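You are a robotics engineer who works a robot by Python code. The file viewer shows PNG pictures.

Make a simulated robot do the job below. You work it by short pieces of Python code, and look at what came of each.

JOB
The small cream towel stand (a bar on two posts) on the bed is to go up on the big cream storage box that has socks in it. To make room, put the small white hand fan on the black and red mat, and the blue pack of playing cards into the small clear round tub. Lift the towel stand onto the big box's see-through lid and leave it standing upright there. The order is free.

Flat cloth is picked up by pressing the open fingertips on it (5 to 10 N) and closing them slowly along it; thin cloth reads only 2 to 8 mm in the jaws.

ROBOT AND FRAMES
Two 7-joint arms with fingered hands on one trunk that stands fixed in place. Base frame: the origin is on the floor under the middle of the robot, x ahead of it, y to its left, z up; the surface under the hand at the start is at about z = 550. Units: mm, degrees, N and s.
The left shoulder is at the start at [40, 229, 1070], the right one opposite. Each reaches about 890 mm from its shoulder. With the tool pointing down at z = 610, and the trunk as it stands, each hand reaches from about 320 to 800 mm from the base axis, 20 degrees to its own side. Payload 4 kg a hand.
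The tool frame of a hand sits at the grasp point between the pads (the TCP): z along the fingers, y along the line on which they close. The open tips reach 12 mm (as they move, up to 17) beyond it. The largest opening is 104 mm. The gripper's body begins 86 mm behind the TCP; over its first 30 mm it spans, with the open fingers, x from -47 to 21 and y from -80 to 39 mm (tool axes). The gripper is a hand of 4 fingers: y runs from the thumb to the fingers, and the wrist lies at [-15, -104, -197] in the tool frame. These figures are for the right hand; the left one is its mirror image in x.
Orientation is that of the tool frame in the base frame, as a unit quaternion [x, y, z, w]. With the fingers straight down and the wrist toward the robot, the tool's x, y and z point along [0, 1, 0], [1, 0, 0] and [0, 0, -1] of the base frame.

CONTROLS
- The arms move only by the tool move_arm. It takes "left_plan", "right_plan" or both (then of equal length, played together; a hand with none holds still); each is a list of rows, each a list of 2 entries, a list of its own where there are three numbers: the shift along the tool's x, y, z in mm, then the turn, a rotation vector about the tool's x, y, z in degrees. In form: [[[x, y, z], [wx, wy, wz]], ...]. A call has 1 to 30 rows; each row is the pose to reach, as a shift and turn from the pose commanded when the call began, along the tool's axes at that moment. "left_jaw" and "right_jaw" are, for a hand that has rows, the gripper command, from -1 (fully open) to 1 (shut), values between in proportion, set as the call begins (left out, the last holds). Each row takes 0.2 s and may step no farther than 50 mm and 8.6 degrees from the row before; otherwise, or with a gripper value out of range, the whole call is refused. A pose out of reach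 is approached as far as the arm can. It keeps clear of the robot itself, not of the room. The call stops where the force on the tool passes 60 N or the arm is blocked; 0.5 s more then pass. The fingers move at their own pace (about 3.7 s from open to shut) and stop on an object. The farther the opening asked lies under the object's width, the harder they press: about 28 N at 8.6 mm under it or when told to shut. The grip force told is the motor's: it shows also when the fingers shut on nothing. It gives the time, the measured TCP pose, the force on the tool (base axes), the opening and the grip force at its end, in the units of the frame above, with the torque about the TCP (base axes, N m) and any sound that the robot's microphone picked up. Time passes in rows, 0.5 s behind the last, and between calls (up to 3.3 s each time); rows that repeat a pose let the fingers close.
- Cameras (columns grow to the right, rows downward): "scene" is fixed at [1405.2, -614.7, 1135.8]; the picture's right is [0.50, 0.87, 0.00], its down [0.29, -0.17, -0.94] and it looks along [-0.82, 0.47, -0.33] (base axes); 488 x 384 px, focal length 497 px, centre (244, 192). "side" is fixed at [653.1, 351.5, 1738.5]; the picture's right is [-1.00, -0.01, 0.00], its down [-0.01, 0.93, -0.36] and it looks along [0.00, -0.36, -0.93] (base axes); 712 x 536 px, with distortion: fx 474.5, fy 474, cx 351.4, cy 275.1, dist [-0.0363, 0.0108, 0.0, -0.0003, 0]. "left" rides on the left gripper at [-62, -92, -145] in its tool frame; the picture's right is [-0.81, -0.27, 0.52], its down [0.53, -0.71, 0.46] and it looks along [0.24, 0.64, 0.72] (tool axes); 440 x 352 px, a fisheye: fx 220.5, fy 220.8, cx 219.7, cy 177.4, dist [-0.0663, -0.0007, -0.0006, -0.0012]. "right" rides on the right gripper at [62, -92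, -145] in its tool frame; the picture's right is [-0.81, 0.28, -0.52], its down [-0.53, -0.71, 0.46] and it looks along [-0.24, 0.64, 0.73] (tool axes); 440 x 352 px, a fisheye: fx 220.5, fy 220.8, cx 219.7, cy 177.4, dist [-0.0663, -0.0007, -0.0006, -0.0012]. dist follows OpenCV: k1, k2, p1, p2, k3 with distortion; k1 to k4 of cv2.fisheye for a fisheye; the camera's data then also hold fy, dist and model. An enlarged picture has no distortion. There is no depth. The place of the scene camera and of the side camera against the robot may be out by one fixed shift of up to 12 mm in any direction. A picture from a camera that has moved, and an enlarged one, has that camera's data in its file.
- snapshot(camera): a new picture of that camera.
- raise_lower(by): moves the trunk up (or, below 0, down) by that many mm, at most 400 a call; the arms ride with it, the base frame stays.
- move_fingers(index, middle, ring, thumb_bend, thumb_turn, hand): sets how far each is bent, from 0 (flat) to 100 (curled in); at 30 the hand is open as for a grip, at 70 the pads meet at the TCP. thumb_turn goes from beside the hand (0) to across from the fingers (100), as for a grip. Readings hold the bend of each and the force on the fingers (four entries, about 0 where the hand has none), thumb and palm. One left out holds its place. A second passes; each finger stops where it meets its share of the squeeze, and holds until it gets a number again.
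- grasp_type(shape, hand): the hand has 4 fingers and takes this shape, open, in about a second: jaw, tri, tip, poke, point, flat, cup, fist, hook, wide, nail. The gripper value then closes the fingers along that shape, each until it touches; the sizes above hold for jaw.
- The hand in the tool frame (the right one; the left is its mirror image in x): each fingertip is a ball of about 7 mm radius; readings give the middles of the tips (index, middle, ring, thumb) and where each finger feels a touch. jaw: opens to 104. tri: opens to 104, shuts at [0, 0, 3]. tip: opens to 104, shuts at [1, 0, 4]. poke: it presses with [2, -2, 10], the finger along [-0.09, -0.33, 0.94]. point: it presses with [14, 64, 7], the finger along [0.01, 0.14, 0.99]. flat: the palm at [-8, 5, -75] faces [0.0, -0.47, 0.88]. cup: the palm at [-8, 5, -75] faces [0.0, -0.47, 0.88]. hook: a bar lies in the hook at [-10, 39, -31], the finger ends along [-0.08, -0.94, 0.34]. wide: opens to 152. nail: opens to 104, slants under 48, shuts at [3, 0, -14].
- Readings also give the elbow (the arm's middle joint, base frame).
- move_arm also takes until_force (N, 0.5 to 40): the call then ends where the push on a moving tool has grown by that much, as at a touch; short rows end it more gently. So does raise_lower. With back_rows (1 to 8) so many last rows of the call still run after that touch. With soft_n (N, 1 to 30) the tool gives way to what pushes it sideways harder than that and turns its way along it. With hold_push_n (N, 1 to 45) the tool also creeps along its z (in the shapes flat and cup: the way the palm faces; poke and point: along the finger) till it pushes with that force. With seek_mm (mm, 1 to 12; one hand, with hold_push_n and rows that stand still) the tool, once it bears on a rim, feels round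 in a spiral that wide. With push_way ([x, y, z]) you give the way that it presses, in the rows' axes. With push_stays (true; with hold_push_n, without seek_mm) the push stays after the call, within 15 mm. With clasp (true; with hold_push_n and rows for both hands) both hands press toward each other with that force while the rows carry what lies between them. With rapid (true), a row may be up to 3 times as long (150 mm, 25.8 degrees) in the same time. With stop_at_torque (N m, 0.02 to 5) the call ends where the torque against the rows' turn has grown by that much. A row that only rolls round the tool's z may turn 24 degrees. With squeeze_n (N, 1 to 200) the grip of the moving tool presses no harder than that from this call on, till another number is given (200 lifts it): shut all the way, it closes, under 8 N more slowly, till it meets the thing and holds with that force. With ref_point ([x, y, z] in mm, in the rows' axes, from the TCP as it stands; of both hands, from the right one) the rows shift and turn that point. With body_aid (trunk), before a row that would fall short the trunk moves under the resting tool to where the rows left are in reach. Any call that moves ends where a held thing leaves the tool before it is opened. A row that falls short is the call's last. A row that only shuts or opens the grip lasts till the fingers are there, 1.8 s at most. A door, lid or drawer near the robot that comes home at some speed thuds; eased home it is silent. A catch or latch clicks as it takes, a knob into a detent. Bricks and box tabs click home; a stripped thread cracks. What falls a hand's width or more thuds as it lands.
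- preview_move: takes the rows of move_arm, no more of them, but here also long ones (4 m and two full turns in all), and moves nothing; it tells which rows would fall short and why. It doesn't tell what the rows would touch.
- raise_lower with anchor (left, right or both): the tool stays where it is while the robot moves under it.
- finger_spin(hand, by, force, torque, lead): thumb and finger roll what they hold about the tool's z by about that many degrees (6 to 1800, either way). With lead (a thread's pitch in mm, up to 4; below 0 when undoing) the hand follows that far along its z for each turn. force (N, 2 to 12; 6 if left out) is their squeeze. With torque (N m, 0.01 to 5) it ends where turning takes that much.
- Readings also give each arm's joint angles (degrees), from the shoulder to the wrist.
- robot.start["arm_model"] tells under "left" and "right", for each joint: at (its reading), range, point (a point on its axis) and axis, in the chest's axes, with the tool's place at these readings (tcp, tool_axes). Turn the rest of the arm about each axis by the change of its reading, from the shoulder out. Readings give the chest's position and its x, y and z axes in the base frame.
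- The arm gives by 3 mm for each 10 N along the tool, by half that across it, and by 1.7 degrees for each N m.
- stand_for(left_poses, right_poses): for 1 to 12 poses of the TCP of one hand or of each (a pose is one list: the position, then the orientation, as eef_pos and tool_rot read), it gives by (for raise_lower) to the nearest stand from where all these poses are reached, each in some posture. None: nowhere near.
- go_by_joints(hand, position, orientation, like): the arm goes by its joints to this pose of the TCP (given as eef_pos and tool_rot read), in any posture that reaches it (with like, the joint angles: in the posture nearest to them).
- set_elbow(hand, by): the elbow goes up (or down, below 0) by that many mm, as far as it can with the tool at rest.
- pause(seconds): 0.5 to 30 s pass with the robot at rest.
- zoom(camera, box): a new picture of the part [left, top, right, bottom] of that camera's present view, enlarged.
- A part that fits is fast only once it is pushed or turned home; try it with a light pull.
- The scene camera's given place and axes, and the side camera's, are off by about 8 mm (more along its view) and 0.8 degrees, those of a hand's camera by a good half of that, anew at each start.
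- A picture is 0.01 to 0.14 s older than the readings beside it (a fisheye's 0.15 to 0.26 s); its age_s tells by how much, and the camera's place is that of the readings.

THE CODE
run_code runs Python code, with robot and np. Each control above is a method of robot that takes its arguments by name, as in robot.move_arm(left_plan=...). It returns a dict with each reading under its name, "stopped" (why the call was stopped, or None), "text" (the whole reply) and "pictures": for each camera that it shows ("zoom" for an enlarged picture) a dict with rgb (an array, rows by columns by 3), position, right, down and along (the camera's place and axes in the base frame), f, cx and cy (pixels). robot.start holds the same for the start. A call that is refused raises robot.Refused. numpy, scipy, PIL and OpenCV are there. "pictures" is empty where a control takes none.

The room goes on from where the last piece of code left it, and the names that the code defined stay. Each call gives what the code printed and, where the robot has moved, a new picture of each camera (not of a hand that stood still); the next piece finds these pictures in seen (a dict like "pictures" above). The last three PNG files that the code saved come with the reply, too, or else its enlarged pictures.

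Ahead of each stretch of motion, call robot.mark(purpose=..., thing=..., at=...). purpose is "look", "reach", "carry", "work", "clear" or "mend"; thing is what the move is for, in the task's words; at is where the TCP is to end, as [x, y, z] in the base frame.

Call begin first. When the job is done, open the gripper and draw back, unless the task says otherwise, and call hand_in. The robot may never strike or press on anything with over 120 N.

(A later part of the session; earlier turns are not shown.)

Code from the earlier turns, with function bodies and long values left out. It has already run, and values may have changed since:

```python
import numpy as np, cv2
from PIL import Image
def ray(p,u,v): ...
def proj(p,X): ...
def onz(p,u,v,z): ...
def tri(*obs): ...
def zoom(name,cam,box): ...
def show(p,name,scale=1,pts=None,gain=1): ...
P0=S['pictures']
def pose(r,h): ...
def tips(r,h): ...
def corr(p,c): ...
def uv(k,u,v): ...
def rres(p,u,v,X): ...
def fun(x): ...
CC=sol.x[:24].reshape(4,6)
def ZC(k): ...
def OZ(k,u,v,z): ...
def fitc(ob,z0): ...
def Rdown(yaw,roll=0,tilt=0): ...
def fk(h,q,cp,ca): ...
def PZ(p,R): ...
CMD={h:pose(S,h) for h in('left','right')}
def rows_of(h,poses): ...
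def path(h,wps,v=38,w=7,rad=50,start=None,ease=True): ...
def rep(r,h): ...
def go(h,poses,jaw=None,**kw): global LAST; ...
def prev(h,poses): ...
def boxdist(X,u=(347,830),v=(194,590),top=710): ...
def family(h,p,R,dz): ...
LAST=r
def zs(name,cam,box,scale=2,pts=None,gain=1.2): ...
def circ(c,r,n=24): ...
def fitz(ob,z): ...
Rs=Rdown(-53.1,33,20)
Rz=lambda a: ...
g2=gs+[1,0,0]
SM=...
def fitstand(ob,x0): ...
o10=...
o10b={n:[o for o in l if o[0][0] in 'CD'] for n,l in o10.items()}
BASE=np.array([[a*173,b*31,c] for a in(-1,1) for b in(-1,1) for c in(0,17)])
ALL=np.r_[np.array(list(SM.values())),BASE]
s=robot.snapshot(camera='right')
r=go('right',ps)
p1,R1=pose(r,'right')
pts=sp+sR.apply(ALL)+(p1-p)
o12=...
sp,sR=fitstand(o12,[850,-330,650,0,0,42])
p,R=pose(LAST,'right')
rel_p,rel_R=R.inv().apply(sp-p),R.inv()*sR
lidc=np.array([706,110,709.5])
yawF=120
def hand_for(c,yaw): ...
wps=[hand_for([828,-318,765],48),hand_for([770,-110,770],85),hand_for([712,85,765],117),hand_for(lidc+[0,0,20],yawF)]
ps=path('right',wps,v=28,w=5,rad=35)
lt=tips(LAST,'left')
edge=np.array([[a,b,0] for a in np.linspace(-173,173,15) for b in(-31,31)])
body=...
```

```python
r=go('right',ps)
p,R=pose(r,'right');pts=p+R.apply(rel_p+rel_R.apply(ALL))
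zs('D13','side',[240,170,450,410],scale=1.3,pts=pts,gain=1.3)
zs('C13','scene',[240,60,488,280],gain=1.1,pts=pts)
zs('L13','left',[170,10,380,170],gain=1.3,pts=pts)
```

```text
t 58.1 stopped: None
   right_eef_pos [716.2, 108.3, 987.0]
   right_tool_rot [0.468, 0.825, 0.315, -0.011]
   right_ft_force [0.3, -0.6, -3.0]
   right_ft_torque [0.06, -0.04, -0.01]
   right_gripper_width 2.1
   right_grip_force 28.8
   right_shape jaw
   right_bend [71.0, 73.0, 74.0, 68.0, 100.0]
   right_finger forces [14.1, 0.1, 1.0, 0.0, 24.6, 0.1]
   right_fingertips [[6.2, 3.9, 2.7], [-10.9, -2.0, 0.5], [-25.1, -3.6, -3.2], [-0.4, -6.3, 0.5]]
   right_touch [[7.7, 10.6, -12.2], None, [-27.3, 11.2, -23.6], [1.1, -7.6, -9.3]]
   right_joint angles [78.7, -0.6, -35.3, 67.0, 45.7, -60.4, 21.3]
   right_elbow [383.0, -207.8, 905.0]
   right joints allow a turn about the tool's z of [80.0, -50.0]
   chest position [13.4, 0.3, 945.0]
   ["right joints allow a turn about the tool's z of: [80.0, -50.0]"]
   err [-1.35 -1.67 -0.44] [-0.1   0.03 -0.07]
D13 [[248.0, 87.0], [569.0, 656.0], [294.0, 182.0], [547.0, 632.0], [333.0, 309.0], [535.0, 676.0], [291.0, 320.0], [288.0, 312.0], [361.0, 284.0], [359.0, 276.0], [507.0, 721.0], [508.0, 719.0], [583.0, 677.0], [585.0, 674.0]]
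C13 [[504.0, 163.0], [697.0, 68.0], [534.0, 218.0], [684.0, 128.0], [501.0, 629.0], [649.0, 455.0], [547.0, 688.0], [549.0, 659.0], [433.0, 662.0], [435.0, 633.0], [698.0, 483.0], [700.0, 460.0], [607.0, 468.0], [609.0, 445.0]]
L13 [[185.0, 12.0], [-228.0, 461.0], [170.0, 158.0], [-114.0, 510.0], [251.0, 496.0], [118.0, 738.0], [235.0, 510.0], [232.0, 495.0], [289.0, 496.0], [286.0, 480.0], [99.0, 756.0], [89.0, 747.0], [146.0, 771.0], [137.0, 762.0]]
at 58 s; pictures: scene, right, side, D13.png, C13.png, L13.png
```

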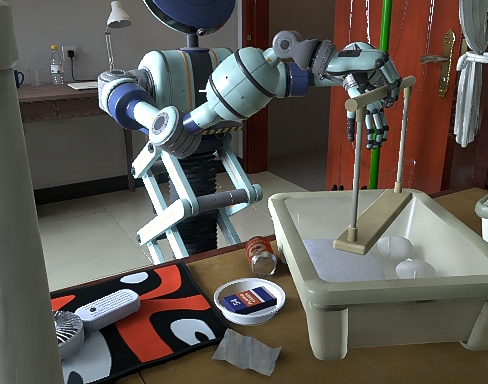

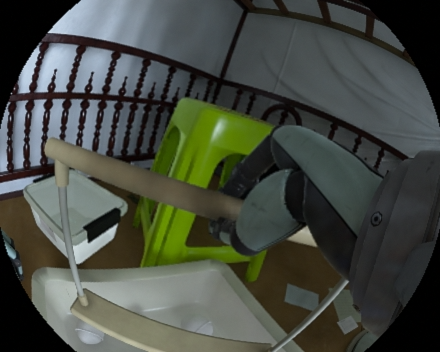

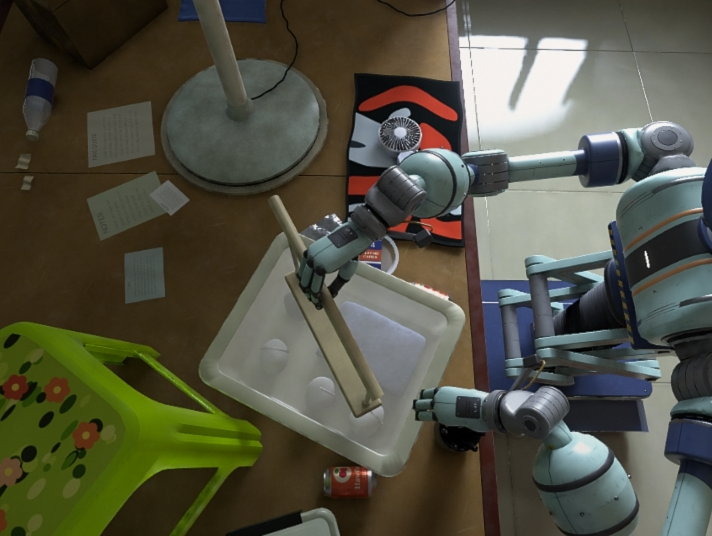

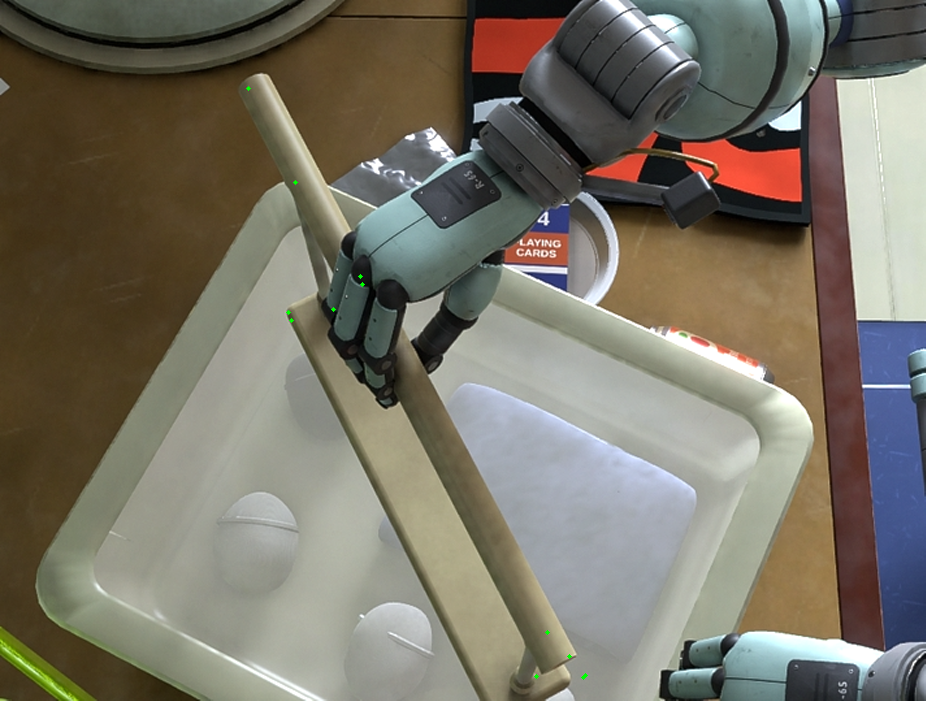

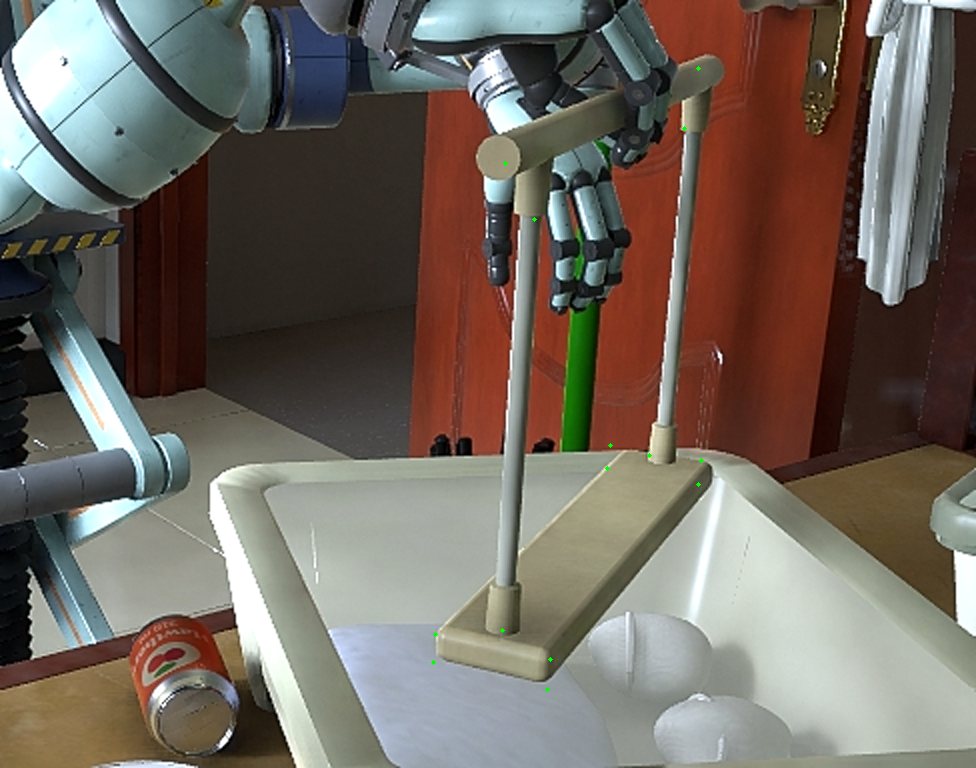

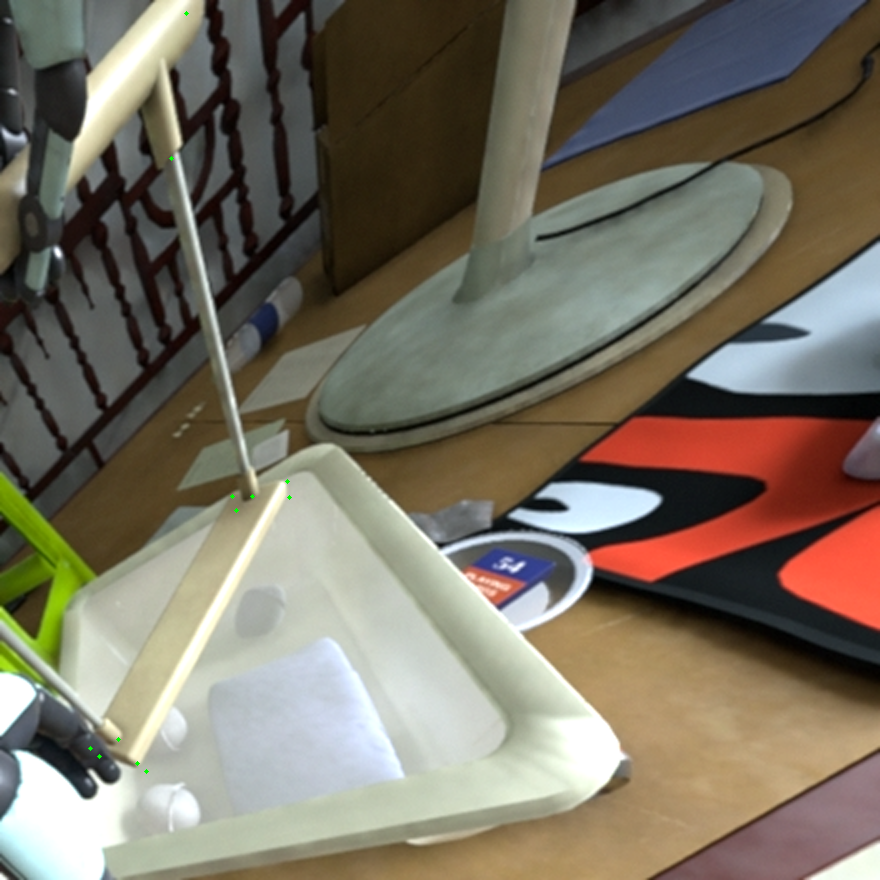

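```python
o13={'barN':[('C13',498,157),('D13',255,84)],'barF':[('C13',707,71),('D13',557,664)],
'sockN':[('C13',530,211),('L13',170,158)],'sockF':[('C13',693,130)],
'baseN':[('C13',503,628),('L13',249,495)],'baseF':[('D13',522,685),('C13',662,460),('L13',115,735)]}
sp,sR=fitstand(o13,[706,110,730,0,0,118])
p,R=pose(LAST,'right');rel_p,rel_R=R.inv().apply(sp-p),R.inv()*sR
e=sR.as_euler('xyz',degrees=True)
if abs(e[0])<3 and abs(e[1])<3:
    c=np.array([sp[0],sp[1],709.5])
    ps=[hand_for(c+[0,0,dz],e[2]) for dz in(16,11,7,4,2,0,-1.5,-3,-4.5)]
    r=go('right',ps,until_force=3.5)
p,R=pose(LAST,'right');pts=c+Rz(e[2]).apply(ALL)
zs('D14','side',[240,190,450,430],scale=1.3,pts=pts,gain=1.3)
zs('C14','scene',[240,60,488,280],gain=1.1,pts=pts)
```

```text
[710.43 109.65 729.21  -0.87   0.61 118.53] rms 1.2564388084440017
t 60.2 stopped: stopped in row 8 (right hand): the force on the tool changed by as much as was asked; the commanded pose now lies on the row's line, as far along as the tool got
   right_eef_pos [719.6, 106.5, 967.9]
   right_tool_rot [0.471, 0.825, 0.311, -0.02]
   right_ft_force [-0.7, -0.1, -1.1]
   right_ft_torque [0.01, -0.04, -0.01]
   right_gripper_width 2.3
   right_grip_force 27.7
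   right_shape jaw
   right_bend [71.0, 73.0, 74.0, 68.0, 100.0]
   right_finger forces [13.9, 0.0, 0.8, 0.1, 24.3, 0.1]
   right_fingertips [[6.2, 3.9, 2.7], [-10.9, -2.0, 0.5], [-25.1, -3.6, -3.2], [0.7, -6.3, 0.9]]
   right_touch [[7.2, 10.0, -12.9], None, [-26.7, 11.4, -22.3], [1.6, -6.8, -9.2]]
   right_joint angles [77.0, -0.4, -35.3, 66.7, 46.0, -59.8, 20.6]
   right_elbow [381.0, -209.5, 895.0]
   right joints allow a turn about the tool's z of [80.0, -50.0]
   chest position [13.1, 0.2, 945.0]
   ["right joints allow a turn about the tool's z of: [80.0, -50.0]", "stopped in row 8 (right hand): the force on the tool changed by as much as was asked; the commanded pose now lies on the row's line, as far along as the tool got"]
   err [-1.34 -1.26  5.27] [-0.02  0.12  0.05]
D14 [[252.0, 43.0], [549.0, 608.0], [295.0, 136.0], [530.0, 583.0], [332.0, 259.0], [522.0, 625.0], [291.0, 269.0], [288.0, 261.0], [361.0, 235.0], [359.0, 227.0], [493.0, 669.0], [493.0, 667.0], [569.0, 628.0], [570.0, 625.0]]
C14 [[501.0, 207.0], [709.0, 100.0], [533.0, 259.0], [695.0, 160.0], [502.0, 665.0], [660.0, 485.0], [546.0, 725.0], [548.0, 696.0], [434.0, 696.0], [435.0, 668.0], [709.0, 513.0], [712.0, 490.0], [619.0, 497.0], [621.0, 474.0]]
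at 60 s; pictures: scene, right, side, D14.png, C14.png
```

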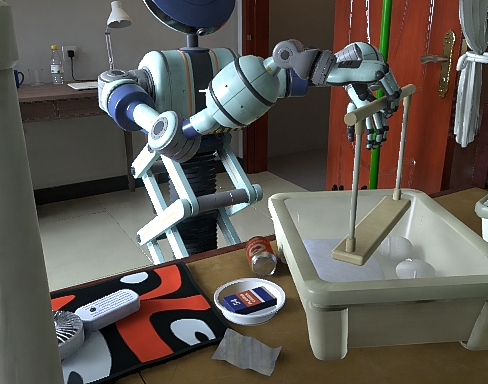

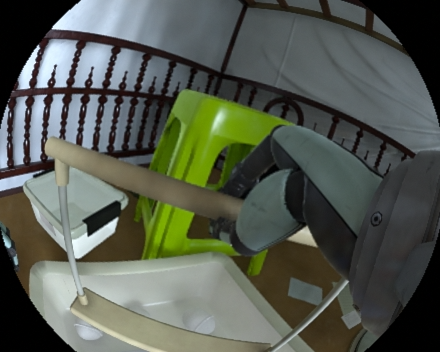

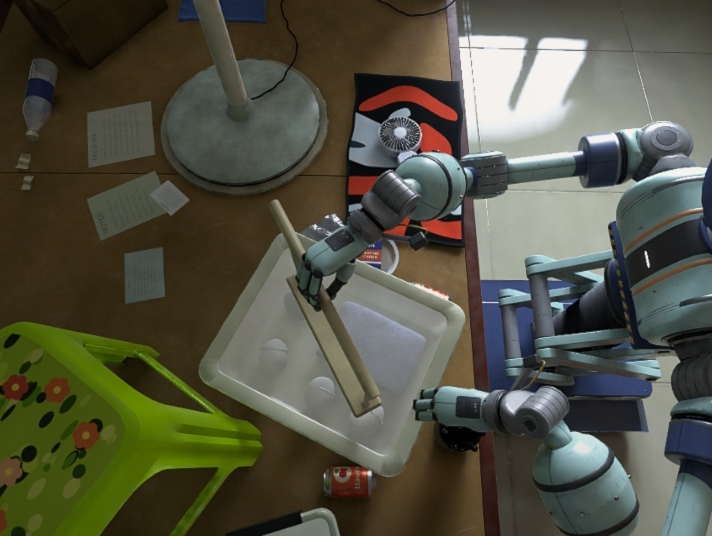

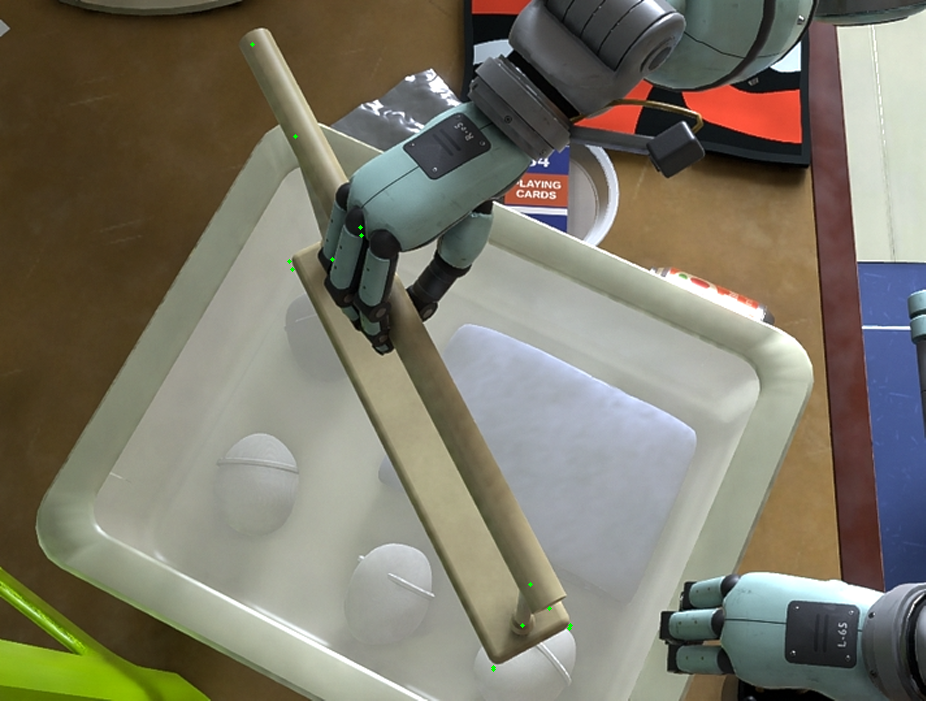

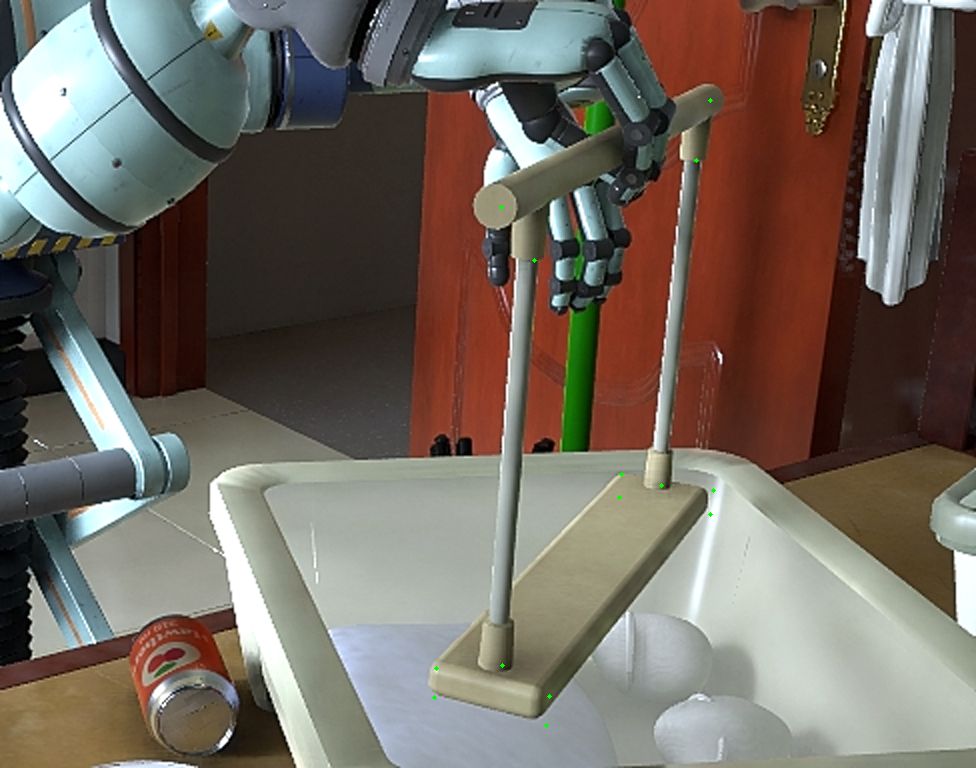

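```python
p0,R0=CMD['right'];zt_=R0.apply([0,0,1])
end=p0-90*zt_+[-50,-70,0]
ps=path('right',[(p0-75*zt_,R0),(end,R0)],v=28,rad=25)
t=prev('right',ps)['text'];print(len(ps),end,t)
robot.mark(purpose='clear',thing='small cream towel stand',at=[float(v) for v in end])
r=go('right',[(p0,R0)]*2,jaw=-0.4)
if t.startswith('every') and r['right_gripper_width']>48 and max(r['right_finger forces'])<0.6:
    r=go('right',ps,jaw=-1)
zs('C15','scene',[240,60,488,280],gain=1.1,pts=pts)
```

```text
8 [ 646.19  -11.4  1040.41] every row is in reach
right fingertips at the last pose, as now bent (base frame): [[647.0, -4.0, 1042.0], [651.0, -20.0, 1034.0], [658.0, -34.0, 1033.0], [642.0, -12.0, 1036.0]]
t 62.6 stopped: None
   right_eef_pos [719.5, 106.8, 967.9]
   right_tool_rot [0.471, 0.825, 0.311, -0.02]
   right_ft_force [0.7, -0.1, 0.2]
   right_mean force [-0.13, 0.13, -0.26]
   right_ft_torque [0.02, 0.01, -0.01]
   right_gripper_width 74.0
   right_grip_force 0.0
   right_shape jaw
   right_bend [42.0, 42.0, 42.0, 42.0, 99.0]
   right_finger forces [0.0, 0.1, 0.0, 0.1, 0.0, 0.1]
   right_fingertips [[6.0, 43.1, 3.9], [-10.8, 42.8, 3.7], [-26.3, 43.2, -0.4], [-0.3, -44.0, 3.1]]
   right_joint angles [77.0, -0.4, -35.3, 66.7, 45.9, -59.7, 20.6]
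   right_elbow [381.0, -209.5, 895.0]
   right joints allow a turn about the tool's z of [80.0, -50.0]
   chest position [13.0, 0.2, 945.0]
   ["right joints allow a turn about the tool's z of: [80.0, -50.0]"]
   err [-0.1  0.3  0. ] [0. 0. 0.]
t 65.1 stopped: None
   right_eef_pos [646.9, -10.3, 1039.4]
   right_tool_rot [0.472, 0.825, 0.311, -0.018]
   right_ft_force [-0.6, -0.7, -0.3]
   right_ft_torque [-0.03, -0.01, -0.02]
   right_gripper_width 101.5
   right_grip_force 0.0
   right_shape jaw
   right_bend [31.0, 30.0, 30.0, 30.0, 97.0]
   right_finger forces [0.1, 0.0, 0.0, 0.0, 0.0, 0.1]
   right_fingertips [[5.8, 59.1, 3.5], [-11.0, 59.2, 4.1], [-27.9, 59.9, -0.5], [-0.5, -59.7, 2.5]]
   right_joint angles [79.0, 17.9, -33.3, 89.6, 57.9, -72.6, 29.0]
   right_elbow [375.6, -319.2, 905.1]
   right joints allow a turn about the tool's z of [130.0, -90.0]
   chest position [13.0, 0.2, 944.6]
   ["right joints allow a turn about the tool's z of: [130.0, -90.0]"]
   err [ 0.71  1.1  -1.01] [-0.11 -0.15 -0.17]
C15 [[501.0, 207.0], [709.0, 100.0], [533.0, 259.0], [695.0, 160.0], [502.0, 665.0], [660.0, 485.0], [546.0, 725.0], [548.0, 696.0], [434.0, 696.0], [435.0, 668.0], [709.0, 513.0], [712.0, 490.0], [619.0, 497.0], [621.0, 474.0]]
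at 65 s; pictures: scene, right, side, C15.png
```

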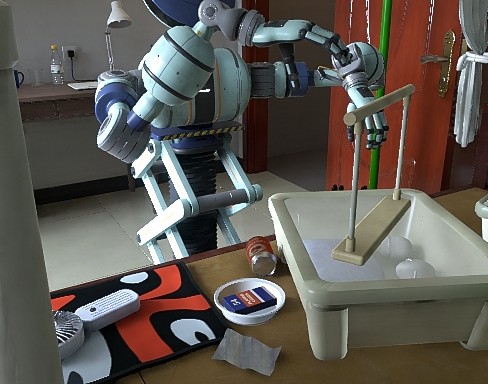

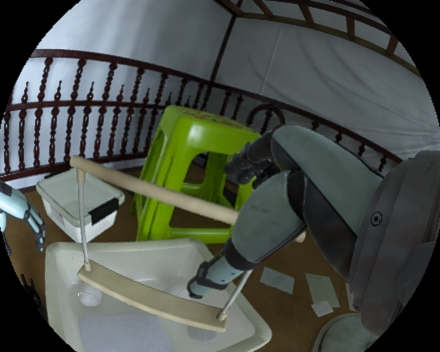

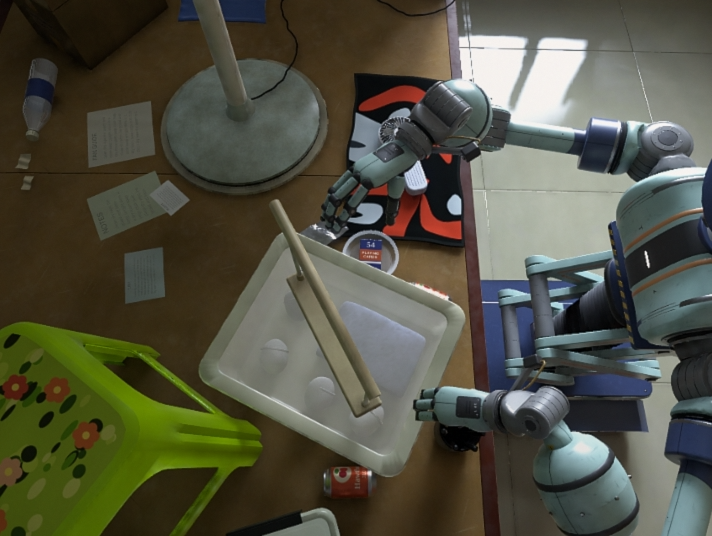

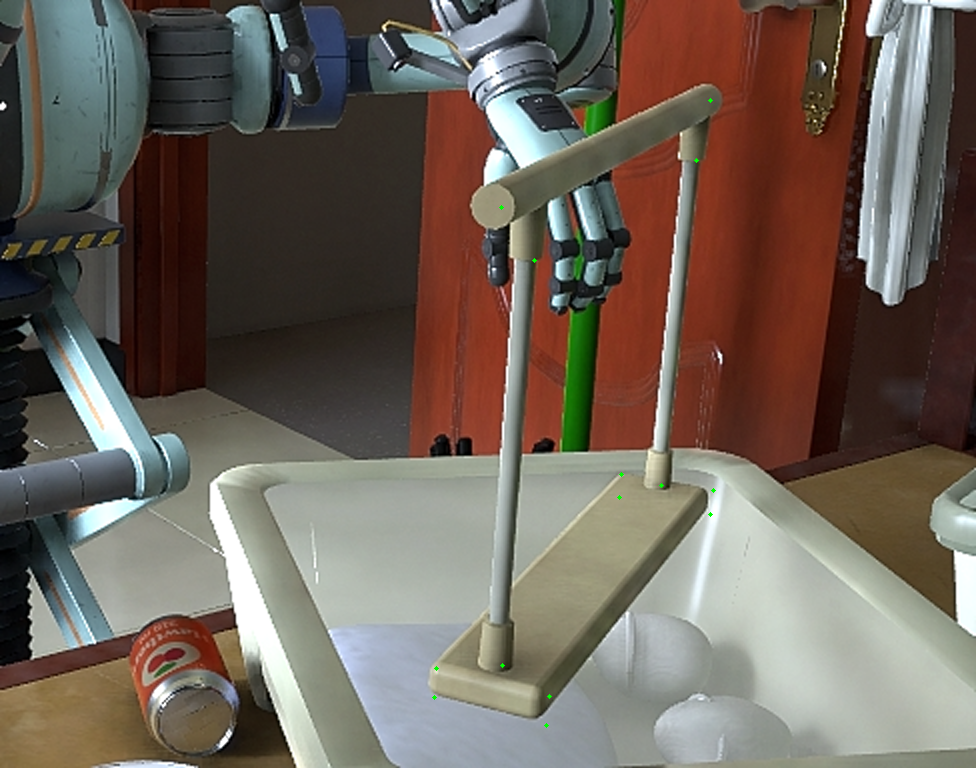

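```python
a=robot.snapshot(camera='side')['pictures']['side']['rgb'].astype(int);b=P0['side']['rgb'].astype(int)
Image.fromarray(np.clip(np.abs(a-b)*3,0,255).astype(np.uint8)).save('diff.png')
a=robot.snapshot(camera='scene')['pictures']['scene']['rgb'].astype(int);b=P0['scene']['rgb'].astype(int)
Image.fromarray(np.clip(np.abs(a-b)*3,0,255).astype(np.uint8)).save('diff2.png')
zs('C16','scene',[35,200,300,384],gain=1.1)
```

```text
at 65 s; pictures: diff.png, diff2.png, C16.png
```

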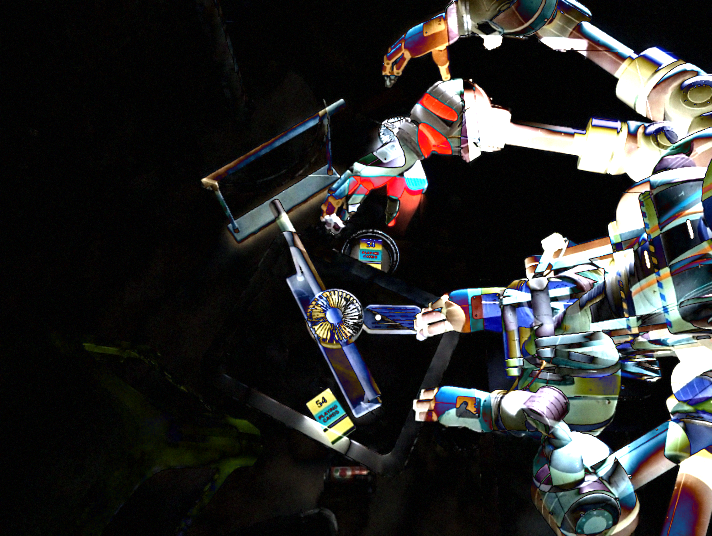

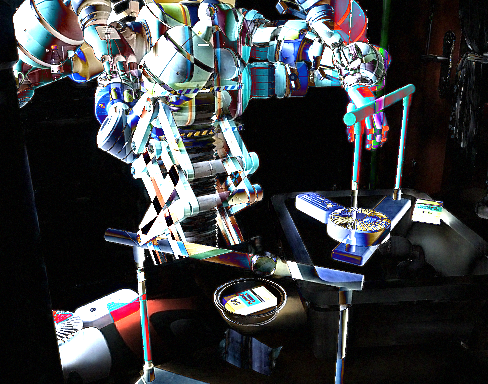

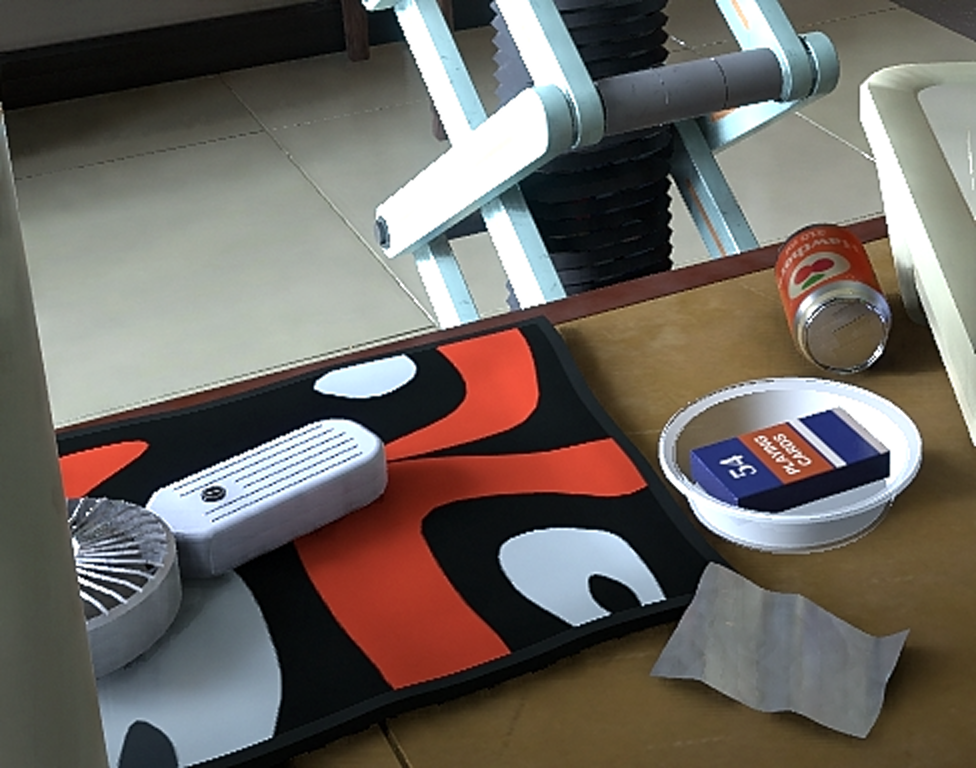

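Request:
hand_in()

```text
Handed in.
```

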